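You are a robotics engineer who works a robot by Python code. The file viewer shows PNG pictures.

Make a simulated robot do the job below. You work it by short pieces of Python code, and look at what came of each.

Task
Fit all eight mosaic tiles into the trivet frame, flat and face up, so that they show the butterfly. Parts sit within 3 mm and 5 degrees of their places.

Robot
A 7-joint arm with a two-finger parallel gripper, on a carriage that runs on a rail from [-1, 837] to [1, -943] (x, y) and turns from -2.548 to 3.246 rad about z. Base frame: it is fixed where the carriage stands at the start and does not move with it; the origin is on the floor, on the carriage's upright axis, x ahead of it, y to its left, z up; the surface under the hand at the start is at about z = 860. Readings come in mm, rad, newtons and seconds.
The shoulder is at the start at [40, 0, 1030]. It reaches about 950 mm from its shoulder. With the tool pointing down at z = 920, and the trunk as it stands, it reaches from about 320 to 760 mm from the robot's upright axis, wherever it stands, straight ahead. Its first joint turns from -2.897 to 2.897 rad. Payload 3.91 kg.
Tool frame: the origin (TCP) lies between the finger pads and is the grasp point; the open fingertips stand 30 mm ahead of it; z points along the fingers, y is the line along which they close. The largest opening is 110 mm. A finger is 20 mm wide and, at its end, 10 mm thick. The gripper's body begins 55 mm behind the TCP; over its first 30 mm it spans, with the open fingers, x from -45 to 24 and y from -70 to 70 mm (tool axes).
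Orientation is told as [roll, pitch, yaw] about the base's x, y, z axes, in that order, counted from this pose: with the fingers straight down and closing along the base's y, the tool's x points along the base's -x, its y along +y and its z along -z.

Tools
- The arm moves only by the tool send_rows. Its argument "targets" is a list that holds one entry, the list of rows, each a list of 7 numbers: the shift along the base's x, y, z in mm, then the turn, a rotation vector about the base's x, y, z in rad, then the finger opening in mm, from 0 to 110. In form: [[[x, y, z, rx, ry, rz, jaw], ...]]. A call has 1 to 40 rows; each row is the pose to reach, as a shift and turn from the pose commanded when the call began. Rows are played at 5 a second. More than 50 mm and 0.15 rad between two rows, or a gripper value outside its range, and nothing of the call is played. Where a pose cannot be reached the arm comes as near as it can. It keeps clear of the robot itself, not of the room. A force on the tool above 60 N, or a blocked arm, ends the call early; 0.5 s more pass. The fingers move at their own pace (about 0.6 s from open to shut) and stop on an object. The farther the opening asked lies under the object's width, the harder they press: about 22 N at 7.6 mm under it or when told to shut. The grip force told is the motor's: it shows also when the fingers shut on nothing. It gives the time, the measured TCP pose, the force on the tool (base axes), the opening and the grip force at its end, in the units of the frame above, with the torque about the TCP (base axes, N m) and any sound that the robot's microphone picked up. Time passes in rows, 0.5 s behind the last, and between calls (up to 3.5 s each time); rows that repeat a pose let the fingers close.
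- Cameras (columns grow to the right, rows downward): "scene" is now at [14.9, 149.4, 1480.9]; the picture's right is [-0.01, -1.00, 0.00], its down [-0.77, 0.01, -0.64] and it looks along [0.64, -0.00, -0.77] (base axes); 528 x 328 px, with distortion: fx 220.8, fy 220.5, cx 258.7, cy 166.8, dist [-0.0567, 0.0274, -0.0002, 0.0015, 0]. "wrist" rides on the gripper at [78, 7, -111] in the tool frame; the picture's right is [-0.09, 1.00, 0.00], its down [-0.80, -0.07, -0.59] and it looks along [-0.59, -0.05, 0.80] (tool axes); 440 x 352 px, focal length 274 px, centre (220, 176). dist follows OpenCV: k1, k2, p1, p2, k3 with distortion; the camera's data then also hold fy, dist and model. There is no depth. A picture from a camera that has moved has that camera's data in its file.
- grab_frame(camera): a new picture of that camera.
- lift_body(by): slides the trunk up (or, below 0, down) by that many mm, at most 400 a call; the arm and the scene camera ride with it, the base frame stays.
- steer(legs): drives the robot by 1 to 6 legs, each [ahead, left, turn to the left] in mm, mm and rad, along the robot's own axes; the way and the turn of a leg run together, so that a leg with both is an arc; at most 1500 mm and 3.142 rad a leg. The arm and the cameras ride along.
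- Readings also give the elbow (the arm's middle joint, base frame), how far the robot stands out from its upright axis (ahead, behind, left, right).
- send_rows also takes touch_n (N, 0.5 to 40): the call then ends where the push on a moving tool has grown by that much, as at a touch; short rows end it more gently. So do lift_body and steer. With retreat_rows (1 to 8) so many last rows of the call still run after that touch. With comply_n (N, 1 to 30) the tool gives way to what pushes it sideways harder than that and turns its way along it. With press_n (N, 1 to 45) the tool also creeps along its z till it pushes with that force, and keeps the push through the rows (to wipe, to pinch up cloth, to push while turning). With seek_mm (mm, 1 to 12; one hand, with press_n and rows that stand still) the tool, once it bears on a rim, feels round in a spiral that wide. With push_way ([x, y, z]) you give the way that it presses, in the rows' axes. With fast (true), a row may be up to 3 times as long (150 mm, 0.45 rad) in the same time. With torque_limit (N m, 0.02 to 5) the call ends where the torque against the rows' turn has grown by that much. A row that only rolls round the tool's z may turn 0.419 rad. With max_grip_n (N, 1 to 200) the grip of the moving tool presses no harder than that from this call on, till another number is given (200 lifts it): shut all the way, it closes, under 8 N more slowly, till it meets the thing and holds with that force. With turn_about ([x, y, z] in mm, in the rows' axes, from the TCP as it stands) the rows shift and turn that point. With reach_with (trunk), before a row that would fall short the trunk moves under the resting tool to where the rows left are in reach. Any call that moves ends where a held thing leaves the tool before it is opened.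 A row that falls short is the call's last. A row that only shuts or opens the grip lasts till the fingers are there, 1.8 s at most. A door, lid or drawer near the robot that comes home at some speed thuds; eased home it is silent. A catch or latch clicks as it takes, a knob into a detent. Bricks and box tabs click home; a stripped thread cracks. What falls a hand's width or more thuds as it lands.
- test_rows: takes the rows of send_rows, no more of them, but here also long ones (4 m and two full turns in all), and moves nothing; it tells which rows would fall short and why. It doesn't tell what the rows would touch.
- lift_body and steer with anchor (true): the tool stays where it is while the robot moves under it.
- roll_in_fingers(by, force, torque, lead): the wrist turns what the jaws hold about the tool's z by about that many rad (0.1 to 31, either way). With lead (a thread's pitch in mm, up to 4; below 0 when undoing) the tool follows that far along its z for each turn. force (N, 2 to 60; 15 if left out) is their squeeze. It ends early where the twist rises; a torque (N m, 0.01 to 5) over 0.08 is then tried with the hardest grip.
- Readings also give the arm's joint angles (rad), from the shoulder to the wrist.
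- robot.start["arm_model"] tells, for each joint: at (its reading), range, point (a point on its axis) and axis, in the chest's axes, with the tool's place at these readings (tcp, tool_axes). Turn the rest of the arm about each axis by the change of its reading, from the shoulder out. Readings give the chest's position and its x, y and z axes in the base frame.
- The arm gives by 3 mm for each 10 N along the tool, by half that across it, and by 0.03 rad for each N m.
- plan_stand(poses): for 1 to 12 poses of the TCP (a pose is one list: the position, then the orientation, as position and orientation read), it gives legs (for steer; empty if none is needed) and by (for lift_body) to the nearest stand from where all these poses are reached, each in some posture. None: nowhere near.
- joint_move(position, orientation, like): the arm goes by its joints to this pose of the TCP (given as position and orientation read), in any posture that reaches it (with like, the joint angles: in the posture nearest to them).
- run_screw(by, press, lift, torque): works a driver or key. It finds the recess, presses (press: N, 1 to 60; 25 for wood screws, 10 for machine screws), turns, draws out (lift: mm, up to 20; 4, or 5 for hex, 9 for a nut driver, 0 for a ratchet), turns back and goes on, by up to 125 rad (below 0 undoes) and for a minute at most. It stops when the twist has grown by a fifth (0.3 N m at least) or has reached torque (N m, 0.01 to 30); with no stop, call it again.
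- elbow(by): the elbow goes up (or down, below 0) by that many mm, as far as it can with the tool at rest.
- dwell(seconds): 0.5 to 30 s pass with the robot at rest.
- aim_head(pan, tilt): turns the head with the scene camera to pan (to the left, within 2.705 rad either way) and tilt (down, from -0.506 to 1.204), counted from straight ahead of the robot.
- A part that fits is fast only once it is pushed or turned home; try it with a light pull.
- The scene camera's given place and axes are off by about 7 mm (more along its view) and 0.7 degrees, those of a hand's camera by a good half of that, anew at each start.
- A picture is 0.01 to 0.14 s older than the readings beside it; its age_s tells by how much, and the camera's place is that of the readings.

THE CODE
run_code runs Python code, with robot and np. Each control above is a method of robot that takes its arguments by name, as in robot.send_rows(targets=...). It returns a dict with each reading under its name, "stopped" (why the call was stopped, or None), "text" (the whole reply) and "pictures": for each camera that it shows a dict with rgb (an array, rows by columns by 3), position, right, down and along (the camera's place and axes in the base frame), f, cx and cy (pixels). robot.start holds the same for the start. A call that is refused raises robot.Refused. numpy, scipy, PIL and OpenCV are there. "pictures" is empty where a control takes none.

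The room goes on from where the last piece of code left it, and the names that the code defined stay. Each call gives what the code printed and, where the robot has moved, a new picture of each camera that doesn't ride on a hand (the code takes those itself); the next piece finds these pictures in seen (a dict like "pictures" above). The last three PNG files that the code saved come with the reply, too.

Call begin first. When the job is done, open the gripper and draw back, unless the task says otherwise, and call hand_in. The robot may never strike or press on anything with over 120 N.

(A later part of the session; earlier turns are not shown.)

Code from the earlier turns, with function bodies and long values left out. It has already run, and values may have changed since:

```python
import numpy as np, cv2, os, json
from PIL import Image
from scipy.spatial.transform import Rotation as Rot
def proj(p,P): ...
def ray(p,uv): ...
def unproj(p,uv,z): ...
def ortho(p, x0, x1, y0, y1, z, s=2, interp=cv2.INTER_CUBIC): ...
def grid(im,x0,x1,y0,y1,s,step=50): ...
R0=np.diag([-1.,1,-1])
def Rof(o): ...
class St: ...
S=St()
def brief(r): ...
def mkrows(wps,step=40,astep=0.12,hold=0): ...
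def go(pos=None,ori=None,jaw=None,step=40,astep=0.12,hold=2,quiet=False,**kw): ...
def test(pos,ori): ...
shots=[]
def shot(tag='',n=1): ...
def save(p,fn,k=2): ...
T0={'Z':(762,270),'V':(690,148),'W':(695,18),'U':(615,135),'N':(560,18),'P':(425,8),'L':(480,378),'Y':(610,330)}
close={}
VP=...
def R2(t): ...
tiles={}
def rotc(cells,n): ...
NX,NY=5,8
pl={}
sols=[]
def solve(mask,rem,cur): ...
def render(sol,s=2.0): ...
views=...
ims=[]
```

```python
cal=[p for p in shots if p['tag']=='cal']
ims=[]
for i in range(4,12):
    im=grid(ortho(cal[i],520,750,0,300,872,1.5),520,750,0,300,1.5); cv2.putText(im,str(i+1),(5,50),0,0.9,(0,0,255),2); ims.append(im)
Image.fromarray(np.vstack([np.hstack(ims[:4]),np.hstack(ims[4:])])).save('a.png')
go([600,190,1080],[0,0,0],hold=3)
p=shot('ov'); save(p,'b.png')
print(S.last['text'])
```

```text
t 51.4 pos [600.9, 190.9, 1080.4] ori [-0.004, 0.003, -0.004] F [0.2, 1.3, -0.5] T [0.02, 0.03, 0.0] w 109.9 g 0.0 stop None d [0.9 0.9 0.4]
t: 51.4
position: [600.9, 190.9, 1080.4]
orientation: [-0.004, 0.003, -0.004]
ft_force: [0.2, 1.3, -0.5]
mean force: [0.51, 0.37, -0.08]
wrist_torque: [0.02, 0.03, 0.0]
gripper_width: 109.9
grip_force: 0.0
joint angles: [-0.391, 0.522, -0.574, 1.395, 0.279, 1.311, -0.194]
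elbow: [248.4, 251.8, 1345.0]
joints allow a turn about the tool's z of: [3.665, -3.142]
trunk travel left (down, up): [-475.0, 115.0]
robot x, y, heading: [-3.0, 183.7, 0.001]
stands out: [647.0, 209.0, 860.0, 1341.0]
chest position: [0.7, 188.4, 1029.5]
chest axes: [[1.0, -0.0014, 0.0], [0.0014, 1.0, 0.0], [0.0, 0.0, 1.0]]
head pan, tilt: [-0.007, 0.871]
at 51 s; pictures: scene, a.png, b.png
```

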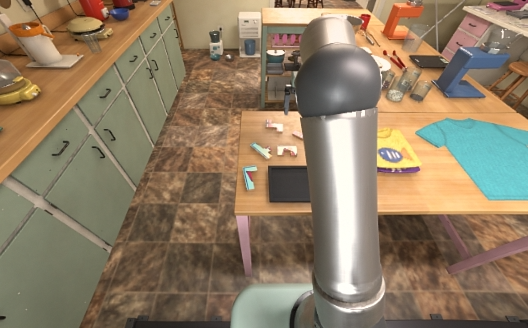

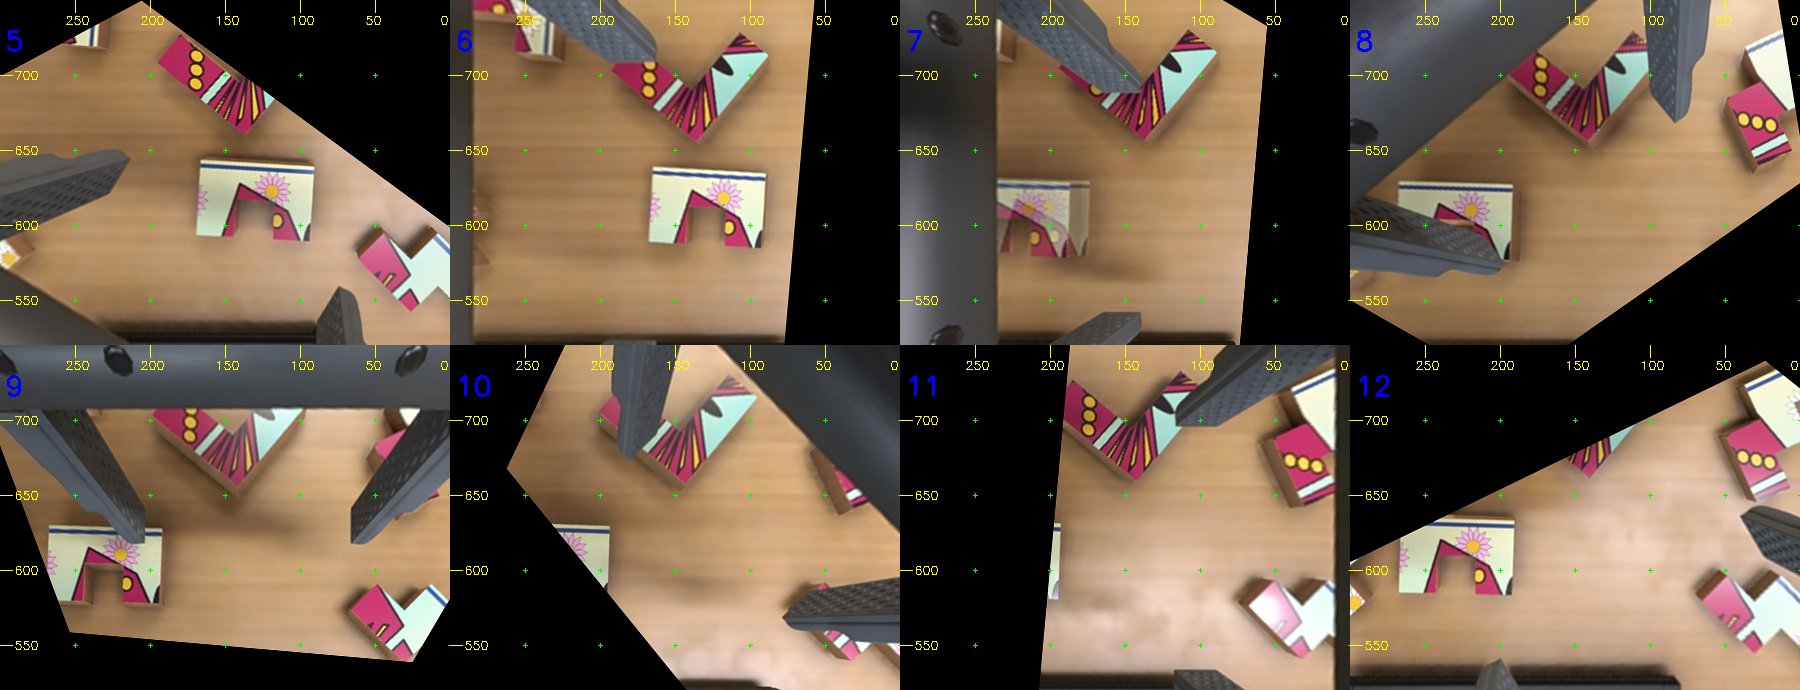

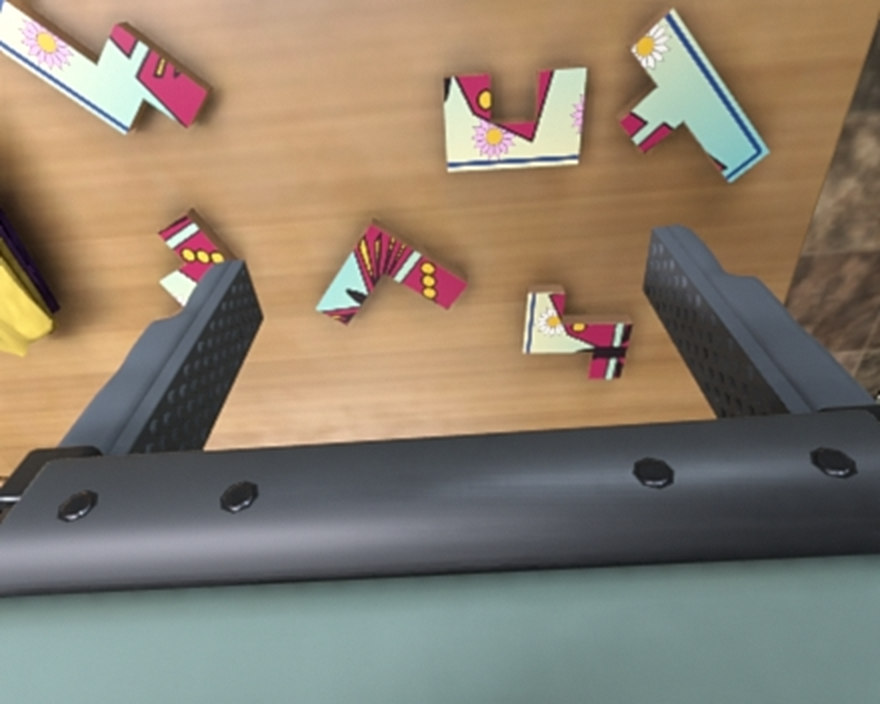

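```python
from scipy.optimize import least_squares
from scipy.ndimage import map_coordinates
# nominal mount from readings
Ms=[];ts=[]
for p in shots:
    Rt=Rof(p['meas'][1])@R0
    Ms.append(Rt.T@np.stack([p['right'],p['down'],p['along']],1)); ts.append(Rt.T@(p['position']-p['meas'][0]))
Mn=Rot.from_matrix(np.array(Ms)).mean().as_matrix(); tn=np.mean(ts,0)
print(Mn.round(4),tn,np.std(ts,0), np.std([Rot.from_matrix(m@Mn.T).as_rotvec() for m in Ms],0))
print(np.round(ts[:6],1))
CAL=dict(t=tn.copy(),M=Mn.copy())
def toolpose(p):
    Rt=np.stack([p['right'],p['down'],p['along']],1)@Mn.T
    Rt=Rot.from_matrix(Rt).as_matrix()
    return p['cmd'][0]+np.array([0.7,-0.9,0.3]),Rt
def camof(p,cal=None,d=None,tp=None):
    cal=cal or CAL
    pos,Rt=tp if tp is not None else toolpose(p)
    if d is not None:
        pos=pos+d[:3]; Rt=Rot.from_rotvec(d[3:]).as_matrix()@Rt
    M=Rt@cal['M']
    return dict(position=pos+Rt@cal['t'],right=M[:,0],down=M[:,1],along=M[:,2],f=cal.get('f',274.1),cx=220.,cy=176.,rgb=p['rgb'])
# mask of the gripper for jaw=110
def gmask110():
    m=np.zeros((352,440),np.uint8)
    for poly in ([(0,224),(25,222),(75,157),(112,127),(125,127),(135,158),(105,222),(360,205),(320,147),(323,112),(346,110),(366,134),(383,136),(440,195),(440,352),(0,352)],):
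        cv2.fillPoly(m,[np.array(poly,np.int32)],1)
    return cv2.dilate(m,np.ones((7,7),np.uint8))>0
GM=gmask110()
def edge_pts(G,step=3.,margin=3.):
    out=[]
    for i in range(len(G)):
        a=G[i].astype(float);b=G[(i+1)%len(G)].astype(float); L=np.linalg.norm(b-a); e=(b-a)/L; n=np.array([e[1],-e[0]])
        for s_ in np.arange(margin,L*25-margin+1e-6,step): out.append([*(a+e*s_/25),*n])
    return np.array(out)
for k in tiles: tiles[k]['E']=edge_pts(tiles[k]['G'])
def woodness(c):
    c=c+1e-3; r,g,b=c[...,0],c[...,1],c[...,2]
    return (g/r>0.55)&(g/r<0.88)&(b/g<0.92)&(b/g>0.4)
def measure_edges(cam,k,pose,z,pitch,ins,rng,mask=GM):
    E=tiles[k]['E']; R=R2(pose[2])
    P=(E[:,:2]*pitch-E[:,2:]*ins)@R.T+pose[:2]; N=E[:,2:]@R.T
    ss=np.arange(-rng-2.5,rng+2.51,0.1)
    Q=P[:,None]+ss[None,:,None]*N[:,None]
    uv=proj(cam,np.concatenate([Q,np.full(Q.shape[:2]+(1,),z)],-1))
    ok=(uv[...,0].min(1)>2)&(uv[...,0].max(1)<437)&(uv[...,1].min(1)>2)&(uv[...,1].max(1)<349)
    if not ok.any(): return np.zeros(0,int),np.zeros((0,2))
    u=uv.astype(np.float32)
    ok&=~(cv2.remap(mask.astype(np.uint8),u[...,0],u[...,1],cv2.INTER_NEAREST).any(1))
    img=cam['rgb'].astype(np.float32)
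    idx=[];pts=[]
    for i in np.where(ok)[0]:
        c=np.stack([map_coordinates(img[...,ch],[uv[i,:,1],uv[i,:,0]],order=1) for ch in range(3)],1)
        pxmm=np.linalg.norm(uv[i,-1]-uv[i,0])/(ss[-1]-ss[0])
        h=int(min(24,max(10,round(1.6/pxmm/0.1))))
        wd=woodness(c)
        j=np.arange(25,len(ss)-25)
        sc=np.array([wd[a:a+h+1].mean()-wd[a-h:a].mean() for a in j])
        a=j[np.argmax(sc)]
        if sc.max()<0.8: continue
        good=False
        for it in range(3):
            if a-h<0 or a+h>=len(ss): good=False;break
            ci,co=c[a-h],c[a+h]; d=co-ci
            if np.linalg.norm(d)<45: good=False;break
            t=(c[a-h:a+h+1]-ci)@d/(d@d)
            if t.min()<-0.15 or t.max()>1.15: good=False;break
            x=a-h+np.trapezoid(1-t) if hasattr(np,'trapezoid') else a-h+np.trapz(1-t)
            a=int(round(x)); good=True
        if good:
            idx.append(i); pts.append([np.interp(x,np.arange(len(ss)),uv[i,:,0]),np.interp(x,np.arange(len(ss)),uv[i,:,1])])
    return np.array(idx,int),np.array(pts).reshape(-1,2)
use=[p for p in shots if p is not cal[6]]
iU=[i for i,p in enumerate(use) if p is cal[7]][0]
names=list(tiles)+['U2']; tiles['U2']=dict(tiles['U'])
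poses={k:np.array([*tiles[k]['org'],tiles[k]['th']]) for k in names}
poses['U2']=np.array([578,193.,0.0])
ims=[]
for p in use[2:10]+[use[-1]]:
    im=cv2.resize(p['rgb'][:240],None,fx=1.5,fy=1.5)
    cam=camof(p)
    for k in names:
        G=tiles[k]['G']; P=G*25.@R2(poses[k][2]).T+poses[k][:2]
        uv=proj(cam,np.c_[P,np.full(len(P),872)])
        if np.abs(uv).max()<1000: cv2.polylines(im,[((uv+.5)*1.5*16).astype(np.int32)],True,(0,255,0),1,cv2.LINE_AA,4)
    ims.append(im)
Image.fromarray(np.vstack([np.hstack(ims[i:i+3]) for i in range(0,9,3)])).save('a.png')
```

```text
[[-8.810e-02 -8.008e-01 -5.925e-01]
 [ 9.961e-01 -7.070e-02 -5.250e-02]
 [ 1.000e-04 -5.948e-01  8.039e-01]] [  78.77311879    6.40776125 -111.89902267] [0.82954004 0.93898371 0.999025  ] [0.00107404 0.00128922 0.00115816]
[[  79.8    6.4 -111.9]
 [  78.2    5.1 -112. ]
 [  79.     3.9 -110.9]
 [  79.8    6.3 -110.2]
 [  79.3    6.6 -111.3]
 [  77.5    5.8 -114.4]]
at 51 s; pictures: a.png
```

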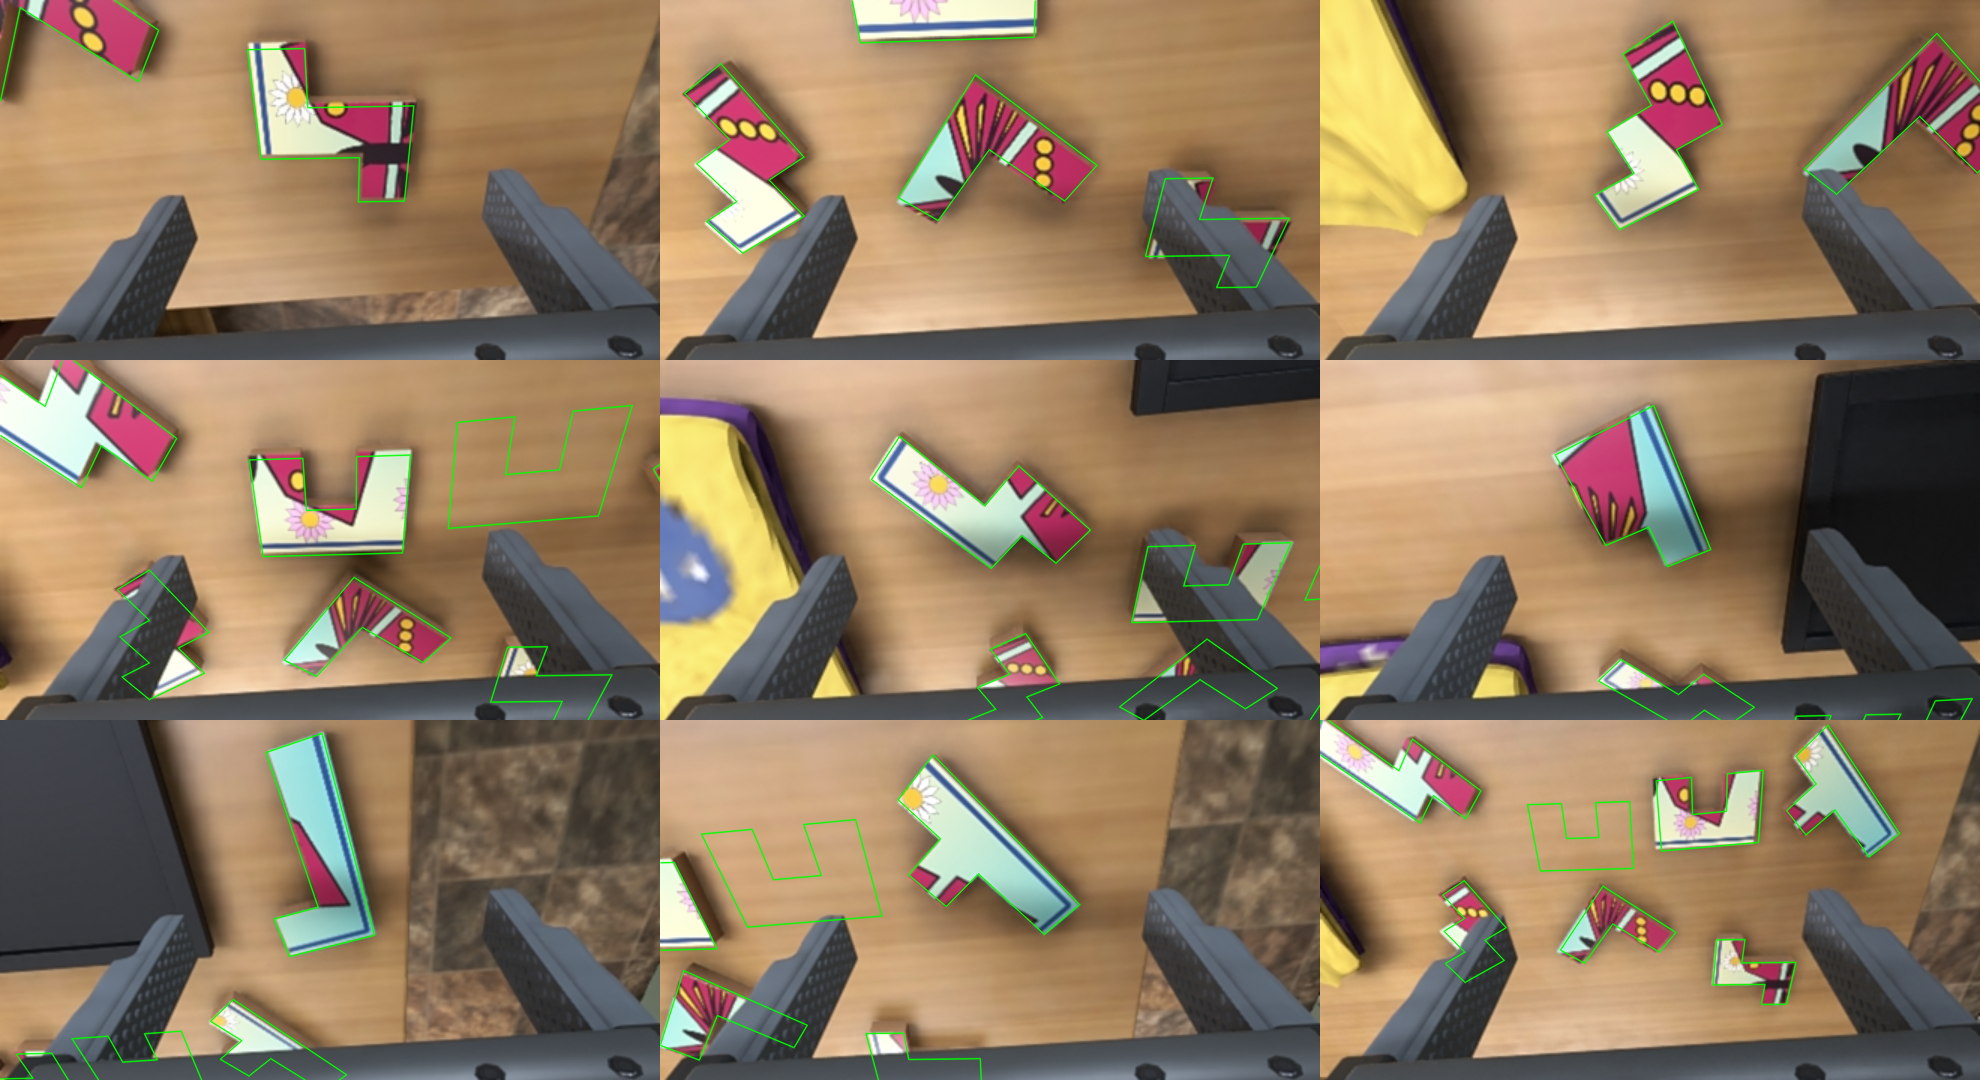

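```python
def toolpose(p):
    Rm=Rof(p['meas'][1])@R0
    Rc=np.stack([p['right'],p['down'],p['along']],1)@Mn.T
    Rt=Rot.from_matrix(np.array([Rm,Rm,Rc])).mean().as_matrix()
    pc=p['position']-Rt@tn
    return (p['cmd'][0]+np.array([0.7,-0.9,0.3]))*0.4+0.3*p['meas'][0]+0.3*pc,Rt
for p in use: p['tp']=toolpose(p)
nS=len(use); nT=len(names)
x=np.r_[np.zeros(6),872,25,0.3,274.1,np.concatenate([poses[k] for k in names]),np.zeros(6*nS)]
def unpack(x):
    c=dict(t=tn+x[:3],M=Rot.from_rotvec(x[3:6]).as_matrix()@Mn,f=x[9])
    return c,x[6],x[7],x[8],x[10:10+3*nT].reshape(-1,3),x[10+3*nT:].reshape(-1,6)
def res(x,obs):
    c,z,pitch,ins,ps,ds=unpack(x); out=[]
    cams=[camof(p,c,ds[i],p['tp']) for i,p in enumerate(use)]
    for i,j,idx,pts in obs:
        W=unproj_fast(cams[i],pts,z)[:,:2]; E=tiles[names[j]]['E'][idx]
        L=(W-ps[j,:2])@R2(ps[j,2])
        out.append((np.sum((L-E[:,:2]*pitch)*E[:,2:],1)+ins)/0.4)
    out=np.concatenate(out); out=np.sign(out)*np.sqrt(2*np.log1p(out**2/2))
    return np.r_[out,(ds/[.6,.6,.6,.001,.001,.001]).ravel(),x[:3]/5,x[3:6]/0.01,(x[9]-274.1)/0.3]
def unproj_fast(p,uv,z):
    r=((uv[:,:1]-p['cx'])*p['right']+(uv[:,1:]-p['cy'])*p['down'])/p['f']+p['along']
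    return p['position']+r*((z-p['position'][2])/r[:,2:3])
for rng in (7,4,2,1.5):
    c,z,pitch,ins,ps,ds=unpack(x); obs=[]
    for i,p in enumerate(use):
        cam=camof(p,c,ds[i],p['tp'])
        for j,k in enumerate(names):
            if (k=='U' and i>=iU) or (k=='U2' and i<iU): continue
            idx,pts=measure_edges(cam,k,ps[j],z,pitch,ins,rng)
            if len(idx)>=8: obs.append((i,j,idx,pts))
    sol=least_squares(res,x,args=(obs,),x_scale='jac',max_nfev=15); x=sol.x
    n=sum(len(o[2]) for o in obs)
    print(rng,n,'med',np.median(np.abs(sol.fun[:n]))*0.4,np.round(x[:10],4))
c,z,pitch,ins,ps,ds=unpack(x)
print(np.round(ds*[1,1,1,1000,1000,1000],1))
cov=np.linalg.inv(sol.jac.T@sol.jac); print(np.sqrt(np.diag(cov))[:10].round(4))
print({k:ps[j].round(3) for j,k in enumerate(names)})
```

```text
7 2897 med 0.11946498188828197 [-2.270100e+00 -2.495500e+00  1.540000e-02 -2.600000e-03 -8.700000e-03
 -3.900000e-03  8.752725e+02  2.497420e+01  1.654000e-01  2.744242e+02]
4 3041 med 0.1179345590716977 [-2.353100e+00 -2.606200e+00 -1.550000e-02 -2.900000e-03 -8.400000e-03
 -3.900000e-03  8.752519e+02  2.497100e+01  1.547000e-01  2.744537e+02]
2 3103 med 0.11524615121211268 [-2.309700e+00 -2.604400e+00 -2.520000e-02 -2.900000e-03 -8.700000e-03
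 -4.000000e-03  8.753272e+02  2.496910e+01  1.506000e-01  2.744240e+02]
1.5 3102 med 0.11300682806465945 [-2.345100e+00 -2.583300e+00  2.590000e-02 -2.800000e-03 -8.800000e-03
 -4.000000e-03  8.753537e+02  2.496750e+01  1.550000e-01  2.743208e+02]
[[-0.3  0.4  0.4 -0.5  0.8 -0.2]
 [ 0.  -1.3 -0.5 -0.7 -0.8  0. ]
 [ 0.6  0.1 -0.   0.2 -0.4 -0.3]
 [-0.1 -0.2  0.6  0.2  0.5  0.3]
 [-0.7  0.3  0.5  0.1  0.  -0.1]
 [ 0.1  0.4 -0.2  0.4 -0.4  0.5]
 [ 0.1  0.7 -0.3 -0.   0.2  0.5]
 [ 0.6  0.3  0.5  0.  -0.1 -0.2]
 [-0.  -0.1  0.2  0.   0.  -0.1]
 [-0.1 -0.4  0.7 -0.8 -0.4 -0.4]
 [-0.5 -0.1 -0.  -0.5  0.   0.4]
 [-0.1 -0.3  0.2  0.1  0.6 -0.2]
 [ 0.  -0.3  0.2  0.   0.  -0.4]
 [ 0.2  0.2 -1.1 -0.9  0.1 -0.3]
 [-0.2  0.4  0.3 -0.3  0.2  0.1]
 [ 0.2 -0.   0.1 -0.6  0.2 -0.3]
 [ 0.2 -0.2 -0.6 -0.5 -0.6 -0.2]
 [ 0.1  0.1  0.2  0.2 -0.3  0.2]
 [ 0.6 -0.1 -0.5  0.4 -0.3 -0.1]
 [ 0.2 -0.5 -0.4  0.1 -0.6  0.2]
 [-0.1  0.  -0.3  0.6  0.2 -1. ]
 [-0.  -0.   0.  -0.  -0.  -0. ]
 [-0.3 -0.   0.5 -0.8  0.2  1. ]
 [-0.7  0.8 -0.5 -0.   0.   0.5]]
[2.4360e-01 1.9600e-01 4.9878e+00 4.0000e-04 6.0000e-04 1.1000e-03
 4.9959e+00 2.9000e-02 1.4600e-02 2.3290e-01]
{'Z': array([ 7.15095e+02,  2.36187e+02, -7.50000e-02]), 'V': array([656.964, 140.   ,  -0.691]), 'W': array([ 6.72863e+02, -3.83170e+01,  4.36000e-01]), 'U': array([ 5.87487e+02,  9.67540e+01, -5.60000e-02]), 'N': array([541.342, -40.087,   0.787]), 'P': array([ 3.96837e+02, -3.72810e+01,  3.35000e-01]), 'L': array([4.31958e+02, 3.28172e+02, 1.95000e-01]), 'Y': array([592.205, 268.111,   0.72 ]), 'U2': array([ 5.80065e+02,  1.90575e+02, -2.70000e-02])}
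at 51 s; pictures: none, as the robot has not moved
```

```python
CAL=dict(c); ZT=z
for j,k in enumerate(names): poses[k]=ps[j].copy()
poses['U']=poses['U2']
for i,p in enumerate(use): p['d']=ds[i].copy()
fr=[]
for P,yaw in (([500,270,945],0.5),([500,120,945],-0.5),([420,120,945],-2.2),([420,270,945],2.2),([490,195,1040],0.)):
    if abs(yaw-Rot.from_matrix(S.R).as_euler('xyz')[2])>3: go([450,190,980],[0,0,0],hold=0,quiet=True)
    go(P,[0,0,yaw],hold=3); p=shot('fr',n=4); p['tp']=toolpose(p); fr.append(p)
def gam(im,g=0.5): return (255*(im/255.)**g).astype(np.uint8)
ims=[cv2.resize(gam(p['rgb'][:230]),None,fx=2,fy=2,interpolation=cv2.INTER_CUBIC) for p in fr]
Image.fromarray(np.vstack([np.hstack(ims[:2]),np.hstack(ims[2:4])])).save('a.png')
Image.fromarray(ims[4]).save('b.png')
```

```text
t 53.1 pos [497.7, 269.8, 946.8] ori [-0.002, 0.001, 0.495] F [-0.1, 1.0, 0.2] T [0.01, 0.04, -0.04] w 109.9 g 0.1 stop None d [-2.3 -0.2  1.8]
t 55.6 pos [499.4, 119.2, 945.2] ori [0.001, -0.001, -0.502] F [-0.7, 0.2, -0.4] T [0.04, -0.03, 0.02] w 109.9 g 0.1 stop None d [-0.6 -0.8  0.2]
t 59.3 pos [420.4, 118.9, 946.5] ori [0.001, 0.003, -2.201] F [0.7, -0.3, 0.8] T [0.02, 0.0, -0.01] w 109.9 g 0.1 stop None d [ 0.4 -1.1  1.5]
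t 68.0 pos [420.8, 268.0, 944.3] ori [-0.002, 0.001, 2.199] F [-1.6, 0.3, 0.3] T [0.04, -0.04, -0.01] w 109.9 g 0.2 stop None d [ 0.8 -2.  -0.7]
t 72.5 pos [491.3, 194.8, 1040.5] ori [0.002, -0.005, 0.002] F [0.2, -0.4, 1.0] T [-0.01, 0.01, 0.0] w 109.9 g 0.0 stop None d [ 1.3 -0.2  0.5]
at 73 s; pictures: scene, a.png, b.png
```

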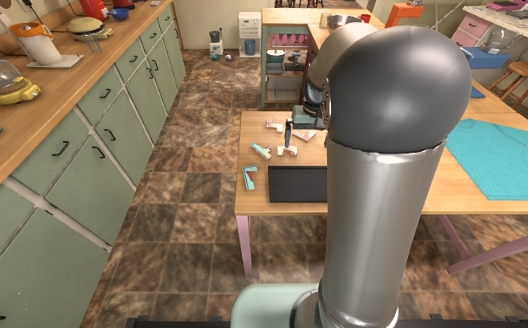

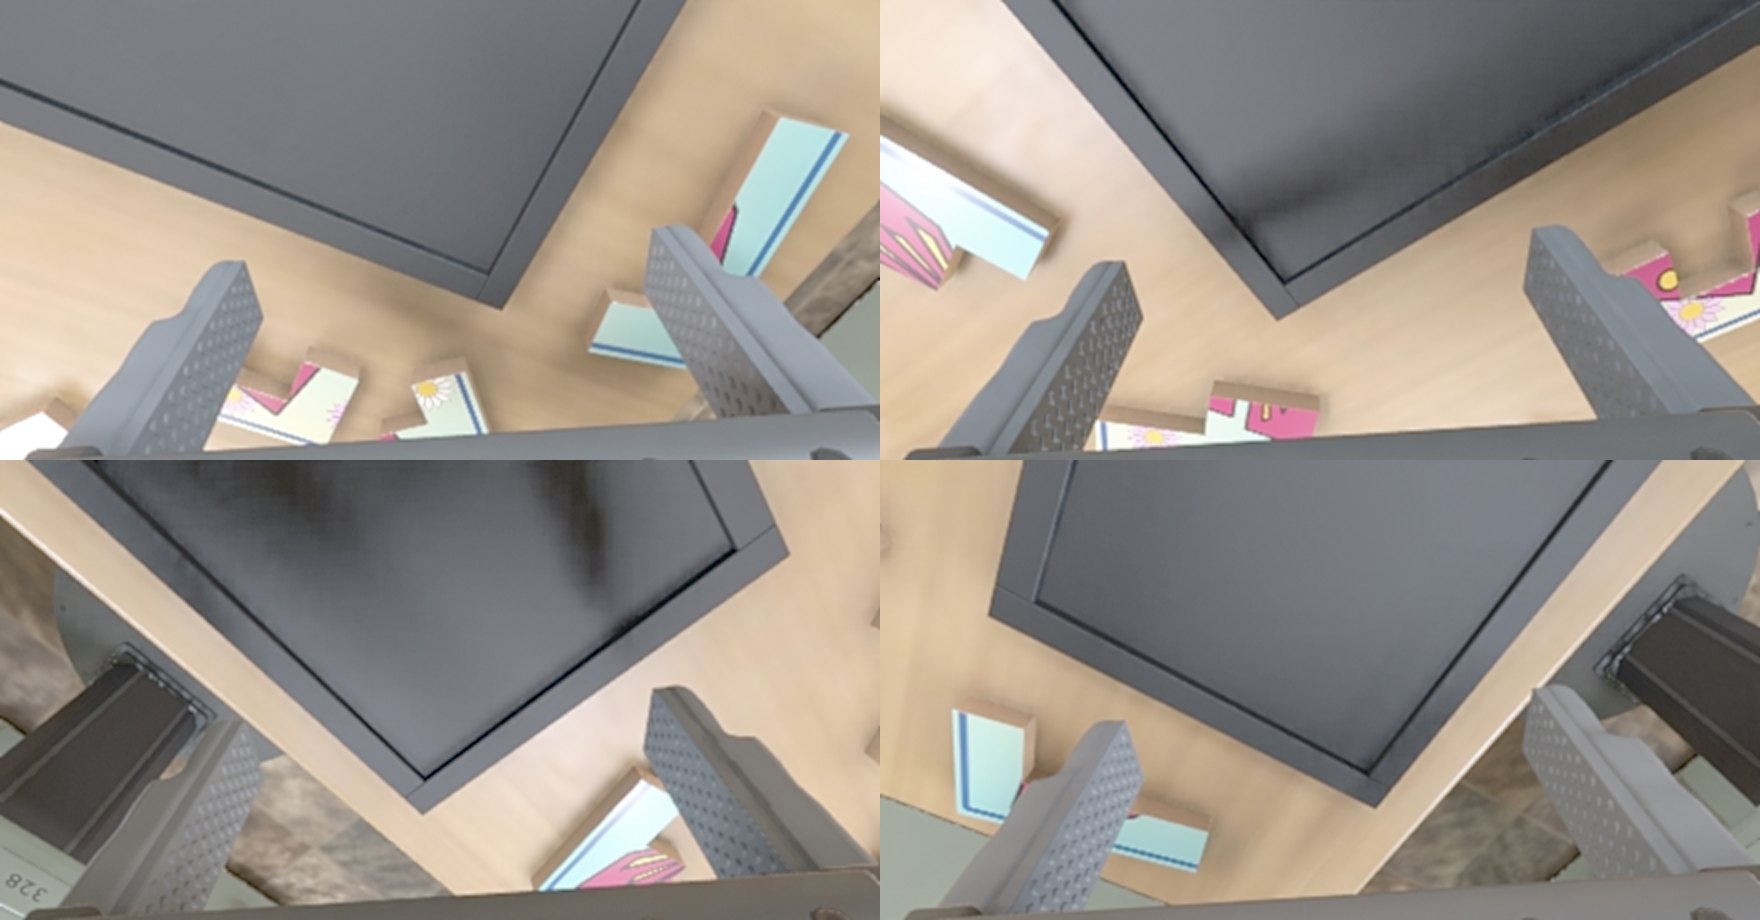

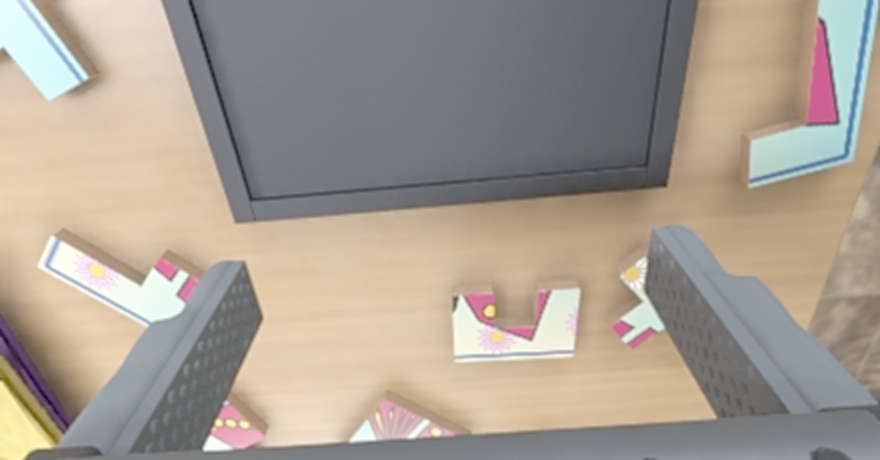

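```python
fshots=[p for p in use+fr]
def frame_edges(F):
    cx,cy,th,a,b,zf=F; R=R2(th); out=[]
    for n,half,oth in (([1,0],a,b),([0,1],b,a),([-1,0],a,b),([0,-1],b,a)):
        n=np.array(n,float); e=np.array([-n[1],n[0]])
        s_=np.arange(-oth+4,oth-4,4.)
        out.append(((n*half+s_[:,None]*e)@R.T+[cx,cy],R@n,n))
    return out
def meas_frame(cam,F,rng,mask=GM):
    obs=[]; img=cam['rgb'].astype(np.float32)[...,0]
    for si,(P,N,n) in enumerate(frame_edges(F)):
        if (cam['position'][:2]-P[0])@N>-3: continue
        ss=np.arange(-rng-3,rng+3.01,0.1); Q=P[:,None]+ss[None,:,None]*N
        uv=proj(cam,np.concatenate([Q,np.full(Q.shape[:2]+(1,),F[5])],-1))
        ok=(uv[...,0].min(1)>2)&(uv[...,0].max(1)<437)&(uv[...,1].min(1)>2)&(uv[...,1].max(1)<349)
        u=uv.astype(np.float32); ok&=~(cv2.remap(mask.astype(np.uint8),u[...,0],u[...,1],cv2.INTER_NEAREST).any(1))
        pts=[]
        for i in np.where(ok)[0]:
            c=map_coordinates(img,[uv[i,:,1],uv[i,:,0]],order=1)
            g=c[35:]-c[:-35]; gg=np.convolve(np.gradient(c),np.ones(9),'same'); a=int(np.argmax(gg[25:-25]))+25
            pxmm=np.linalg.norm(uv[i,-1]-uv[i,0])/(ss[-1]-ss[0]); h=int(min(24,max(10,round(2/pxmm/0.1))))
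            if c[a+h]-c[a-h]<50 or c[a-h]>95: continue
            t=(c[a-h:a+h+1]-c[a-h])/(c[a+h]-c[a-h]); xx=a-h+np.sum(1-t)-0.5
            pts.append([np.interp(xx,np.arange(len(ss)),uv[i,:,0]),np.interp(xx,np.arange(len(ss)),uv[i,:,1])])
        if len(pts)>3: obs.append((n,np.array(pts)))
    return obs
F=np.array([453,197,0,76,113,868.]); xf=np.r_[F,np.zeros(6*len(fshots))]
def resf(xf,obs):
    F=xf[:6]; ds=xf[6:].reshape(-1,6); out=[]
    for i,ob in obs:
        p=fshots[i]; cam=camof(p,CAL,p.get('d',np.zeros(6))+ds[i],p['tp'])
        for n,pts in ob:
            L=(unproj_fast(cam,pts,F[5])[:,:2]-F[:2])@R2(F[2]); out.append((L@n-(F[3] if n[0] else F[4]))/0.3)
    out=np.concatenate(out); out=np.sign(out)*np.sqrt(2*np.log1p(out**2/2))
    return np.r_[out,(ds/[.5,.5,.5,.001,.001,.001]).ravel()]
for rng in (8,3,1.5):
    ds=xf[6:].reshape(-1,6)
    obs=[(i,meas_frame(camof(p,CAL,p.get('d',np.zeros(6))+ds[i],p['tp']),xf[:6],rng)) for i,p in enumerate(fshots)]
    obs=[o for o in obs if o[1]]
    sol=least_squares(resf,xf,args=(obs,),x_scale='jac',max_nfev=20); xf=sol.x
    print(xf[:6].round(4),np.median(np.abs(sol.fun[:-6*len(fshots)]))*.3,len(obs))
print(np.sqrt(np.diag(np.linalg.inv(sol.jac.T@sol.jac)))[:6].round(3))
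F=xf[:6].copy(); ds=xf[6:].reshape(-1,6)
import matplotlib; matplotlib.use('Agg'); import matplotlib.pyplot as plt
fig,ax=plt.subplots(2,2,figsize=(16,10)); ax=ax.ravel()
for i,p in enumerate(fshots):
    cam=camof(p,CAL,p.get('d',np.zeros(6))+ds[i],p['tp']); img=p['rgb'].astype(np.float32)[...,0]
    for si,(P,N,n) in enumerate(frame_edges(F)):
        ss=np.arange(-22,4,0.1); P=P[5:-5]; Q=P[:,None]+ss[None,:,None]*N
        uv=proj(cam,np.concatenate([Q,np.full(Q.shape[:2]+(1,),F[5])],-1))
        ok=(uv[...,0].min(1)>2)&(uv[...,0].max(1)<437)&(uv[...,1].min(1)>2)&(uv[...,1].max(1)<349)
        u=uv.astype(np.float32); ok&=~(cv2.remap(GM.astype(np.uint8),u[...,0],u[...,1],cv2.INTER_NEAREST).any(1))
        if ok.sum()<10 or cam['position'][2]>1130: continue
        c_=map_coordinates(img,[uv[ok][...,1],uv[ok][...,0]],order=1).mean(0)
        tanv=-(cam['position'][:2]-P[0])@N/(cam['position'][2]-F[5])
        ax[si].plot(ss,c_,label='%d tan %.2f'%(i,tanv))
for a in ax: a.set_ylim(0,90); a.legend(); a.grid(); a.set_xticks(range(-22,4,2))
plt.tight_layout(); plt.savefig('a.png',dpi=100); plt.close()
```

```text
[4.500215e+02 1.954385e+02 1.100000e-03 7.637360e+01 1.135507e+02
 8.741429e+02] 0.059834048236632756 18
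[4.501622e+02 1.947220e+02 9.000000e-04 7.586700e+01 1.138289e+02
 8.748357e+02] 0.06282325424106079 18
[4.501620e+02 1.946883e+02 8.000000e-04 7.583070e+01 1.138001e+02
 8.749460e+02] 0.06044180920466684 17
[0.142 0.147 0.    0.14  0.204 0.433]
Traceback (most recent call last):
  File "code12", line 45, in <module>
    import matplotlib; matplotlib.use('Agg'); import matplotlib.pyplot as plt
    ^^^^^^^^^^^^^^^^^
ModuleNotFoundError: No module named 'matplotlib'
at 73 s; pictures: none, as the robot has not moved
```

```python
cols=[(255,0,0),(0,150,0),(0,0,255),(200,120,0),(160,0,160),(0,160,160),(0,0,0),(120,120,120),(255,100,180)]
def plot(curves,xr,yr,W=850,H=500,xt=1):
    im=np.full((H,W,3),255,np.uint8)
    fx=lambda x:(np.asarray(x)-xr[0])/(xr[1]-xr[0])*W; fy=lambda y:H-20-(np.asarray(y)-yr[0])/(yr[1]-yr[0])*(H-20)
    for t in np.arange(np.ceil(xr[0]),xr[1],xt):
        cv2.line(im,(int(fx(t)),0),(int(fx(t)),H-20),(220,220,220),1); cv2.putText(im,'%g'%t,(int(fx(t))-10,H-5),0,0.35,(0,0,0),1)
    for i,(xx,yy,l) in enumerate(curves):
        cv2.polylines(im,[(np.stack([fx(xx),fy(yy)],1)*16).astype(np.int32)],False,cols[i%9],1,cv2.LINE_AA,4); cv2.putText(im,l,(5,15+14*i),0,0.4,cols[i%9],1)
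    return im
cur=[[] for _ in range(4)]
for i,p in enumerate(fshots):
    cam=camof(p,CAL,p.get('d',np.zeros(6))+ds[i],p['tp']); img=p['rgb'].astype(np.float32)[...,0]
    for si,(P,N,n) in enumerate(frame_edges(F)):
        ss=np.arange(-20,3,0.1); P=P[5:-5]; Q=P[:,None]+ss[None,:,None]*N
        uv=proj(cam,np.concatenate([Q,np.full(Q.shape[:2]+(1,),F[5])],-1))
        ok=(uv[...,0].min(1)>2)&(uv[...,0].max(1)<437)&(uv[...,1].min(1)>2)&(uv[...,1].max(1)<349)
        u=uv.astype(np.float32); ok&=~(cv2.remap(GM.astype(np.uint8),u[...,0],u[...,1],cv2.INTER_NEAREST).any(1))
        if ok.sum()<10 or cam['position'][2]>1130: continue
        c_=map_coordinates(img,[uv[ok][...,1],uv[ok][...,0]],order=1).mean(0)
        tanv=(-(cam['position'][:2]-P[0])@N-12)/(cam['position'][2]-F[5])
        cur[si].append((ss,c_,'%d tan %.2f'%(i,tanv)))
ims=[plot(c_,(-20,3),(0,90)) for c_ in cur]
Image.fromarray(np.vstack([np.hstack(ims[:2]),np.hstack(ims[2:])])).save('a.png')
```

```text
at 73 s; pictures: a.png
```

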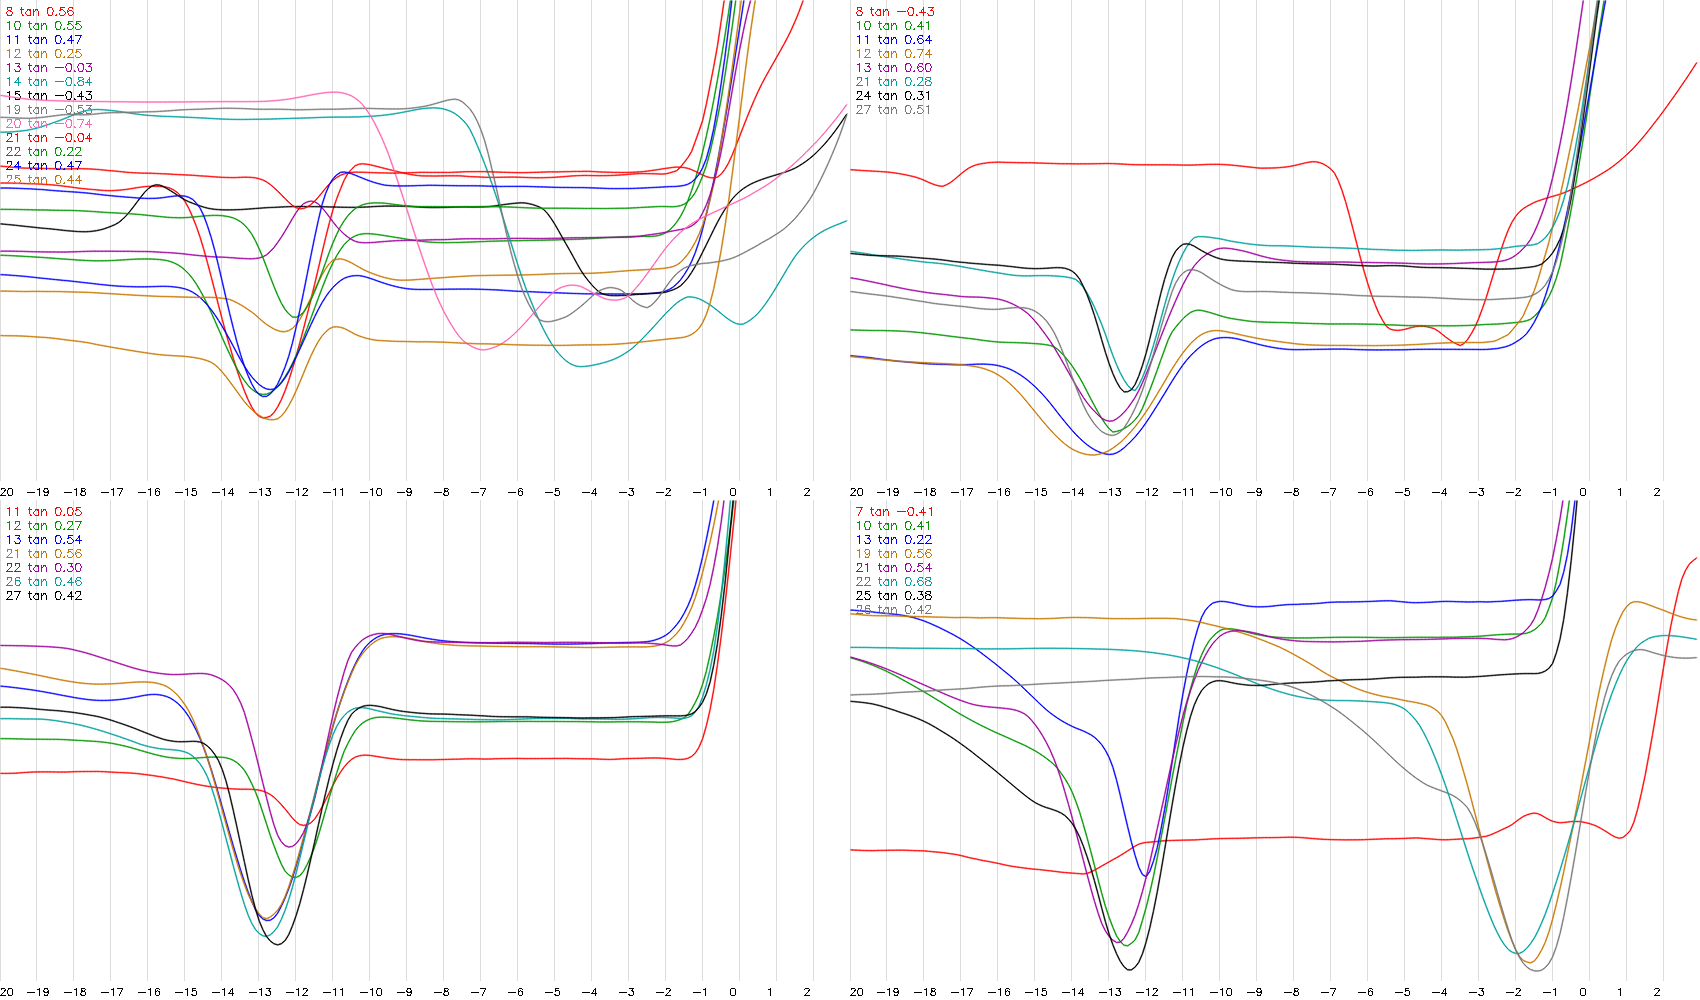

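```python
ims=[]
for i in (10,13,19,21,22,25,26,27,28):
    p=fshots[i]; cam=camof(p,CAL,p.get('d',np.zeros(6))+ds[i],p['tp'])
    im=gam(ortho(cam,350,560,50,340,F[5],2.2),0.6)
    C=np.array([[1,1],[1,-1],[-1,-1],[-1,1]])*F[3:5]@R2(F[2]).T+F[:2]
    cv2.polylines(im,[(np.stack([(340-C[:,1])*2.2,(560-C[:,0])*2.2],1)*16).astype(np.int32)],True,(0,255,0),1,cv2.LINE_AA,4)
    cv2.putText(im,str(i),(5,30),0,0.9,(255,0,0),2); ims.append(im); print(i,np.round(ds[i]*[1,1,1,1e3,1e3,1e3],1))
Image.fromarray(np.vstack([np.hstack(ims[i:i+3]) for i in range(0,9,3)])).save('a.png')
```

```text
10 [-0.6  2.  -0.6  1.6  0.4 -0.1]
13 [ 1.2  0.7  0.6  1.   0.1 -0.8]
19 [ 0.  -4.8  3.  -2.2  2.   3.3]
21 [ 1.7  3.  -0.5  1.4 -1.  -1.2]
22 [ 0.8 -5.8  0.1 -3.9 -0.7 -0.4]
25 [-0.2  2.2 -1.1  0.7 -0.1 -0.3]
26 [ 2.5 -7.4  1.7 -2.1 -1.6 -0.4]
27 [ 0.5  1.3 -1.6  0.6  0.5 -0.6]
28 [-0.8  1.  -0.8  1.5  0.5 -1.4]
at 73 s; pictures: a.png
```

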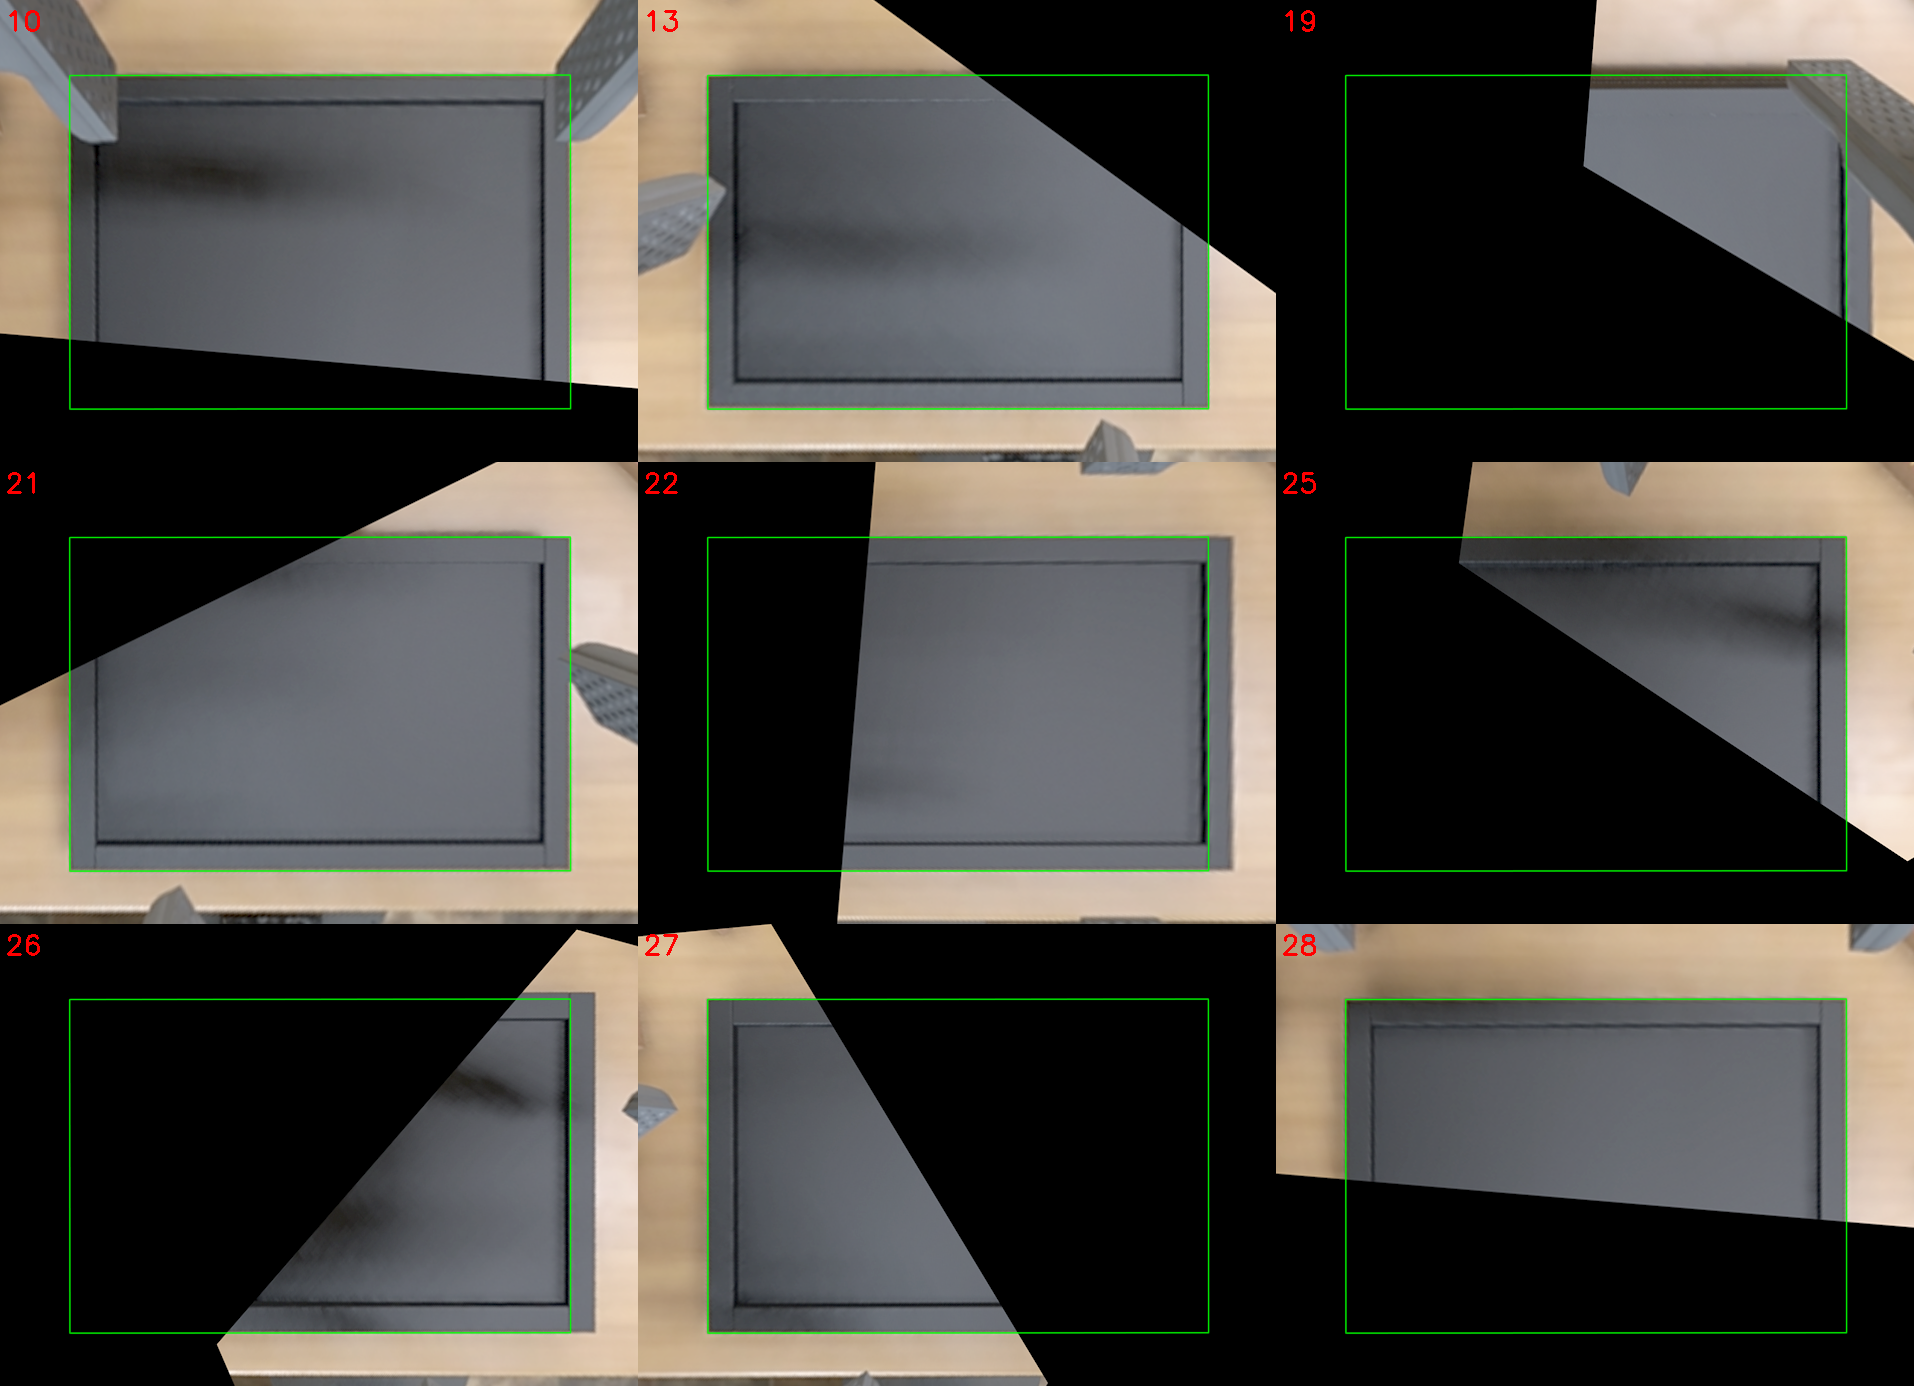

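```python
def meas_frame(cam,F,rng,mask=GM):
    obs=[]; img=cam['rgb'].astype(np.float32)[...,0]; imb=cam['rgb'].astype(np.float32)[...,2]
    for si,(P,N,n) in enumerate(frame_edges(F)):
        if (cam['position'][:2]-P[0])@N>-3: continue
        ss=np.arange(-rng-3,rng+3.01,0.1); Q=P[:,None]+ss[None,:,None]*N
        uv=proj(cam,np.concatenate([Q,np.full(Q.shape[:2]+(1,),F[5])],-1))
        ok=(uv[...,0].min(1)>2)&(uv[...,0].max(1)<437)&(uv[...,1].min(1)>2)&(uv[...,1].max(1)<349)
        u=uv.astype(np.float32); ok&=~(cv2.remap(mask.astype(np.uint8),u[...,0],u[...,1],cv2.INTER_NEAREST).any(1))
        pts=[]
        for i in np.where(ok)[0]:
            c=map_coordinates(img,[uv[i,:,1],uv[i,:,0]],order=1); cb=map_coordinates(imb,[uv[i,:,1],uv[i,:,0]],order=1)
            gg=np.convolve(np.gradient(c),np.ones(9),'same'); a=int(np.argmax(gg[25:-25]))+25
            pxmm=np.linalg.norm(uv[i,-1]-uv[i,0])/(ss[-1]-ss[0]); h=int(min(24,max(10,round(2/pxmm/0.1))))
            if c[a+h]-c[a-h]<45 or c[a-h]>95 or c[a+h]-cb[a+h]<25: continue
            t=(c[a-h:a+h+1]-c[a-h])/(c[a+h]-c[a-h]); xx=a-h+np.sum(1-t)-0.5
            pts.append([np.interp(xx,np.arange(len(ss)),uv[i,:,0]),np.interp(xx,np.arange(len(ss)),uv[i,:,1])])
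        if len(pts)>3: obs.append((n,np.array(pts)))
    return obs
xf=np.r_[450,194,0,75,112.5,878.,np.zeros(6*len(fshots))]
for rng in (6,3,1.5):
    ds=xf[6:].reshape(-1,6)
    obs=[(i,meas_frame(camof(p,CAL,p.get('d',np.zeros(6))+ds[i],p['tp']),xf[:6],rng)) for i,p in enumerate(fshots)]
    obs=[o for o in obs if o[1]]
    sol=least_squares(resf,xf,args=(obs,),x_scale='jac',max_nfev=20); xf=sol.x
    print(xf[:6].round(4),np.median(np.abs(sol.fun[:-6*len(fshots)]))*.3,len(obs))
F=xf[:6].copy(); ds=xf[6:].reshape(-1,6); print(np.abs(ds).max(0))
cur=[[] for _ in range(4)]
for i,p in enumerate(fshots):
    cam=camof(p,CAL,p.get('d',np.zeros(6))+ds[i],p['tp']); img=p['rgb'].astype(np.float32)[...,0]
    for si,(P,N,n) in enumerate(frame_edges(F)):
        ss=np.arange(-20,10,0.1); P=P[5:-5]; Q=P[:,None]+ss[None,:,None]*N
        uv=proj(cam,np.concatenate([Q,np.full(Q.shape[:2]+(1,),F[5])],-1))
        ok=(uv[...,0].min(1)>2)&(uv[...,0].max(1)<437)&(uv[...,1].min(1)>2)&(uv[...,1].max(1)<349)
        u=uv.astype(np.float32); ok&=~(cv2.remap(GM.astype(np.uint8),u[...,0],u[...,1],cv2.INTER_NEAREST).any(1))
        if ok.sum()<10 or cam['position'][2]>1130: continue
        c_=map_coordinates(img,[uv[ok][...,1],uv[ok][...,0]],order=1).mean(0)
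        tanv=(-(cam['position'][:2]-P[0])@N-12)/(cam['position'][2]-F[5])
        cur[si].append((ss,c_,'%d tan %.2f'%(i,tanv)))
ims=[plot(c_,(-20,10),(0,110)) for c_ in cur]
Image.fromarray(np.vstack([np.hstack(ims[:2]),np.hstack(ims[2:])])).save('a.png')
```

```text
[4.498316e+02 1.925155e+02 1.400000e-03 7.406660e+01 1.114604e+02
 8.807450e+02] 0.04281555202595724 18
[4.498361e+02 1.925149e+02 1.400000e-03 7.407100e+01 1.114675e+02
 8.807306e+02] 0.04308432998413222 18
[4.498358e+02 1.925152e+02 1.400000e-03 7.407440e+01 1.114677e+02
 8.807262e+02] 0.04292785787261805 18
[6.26227898e-01 8.84252079e-01 1.01983224e+00 6.75575529e-04
 5.09804368e-04 1.37494963e-03]
at 73 s; pictures: a.png
```

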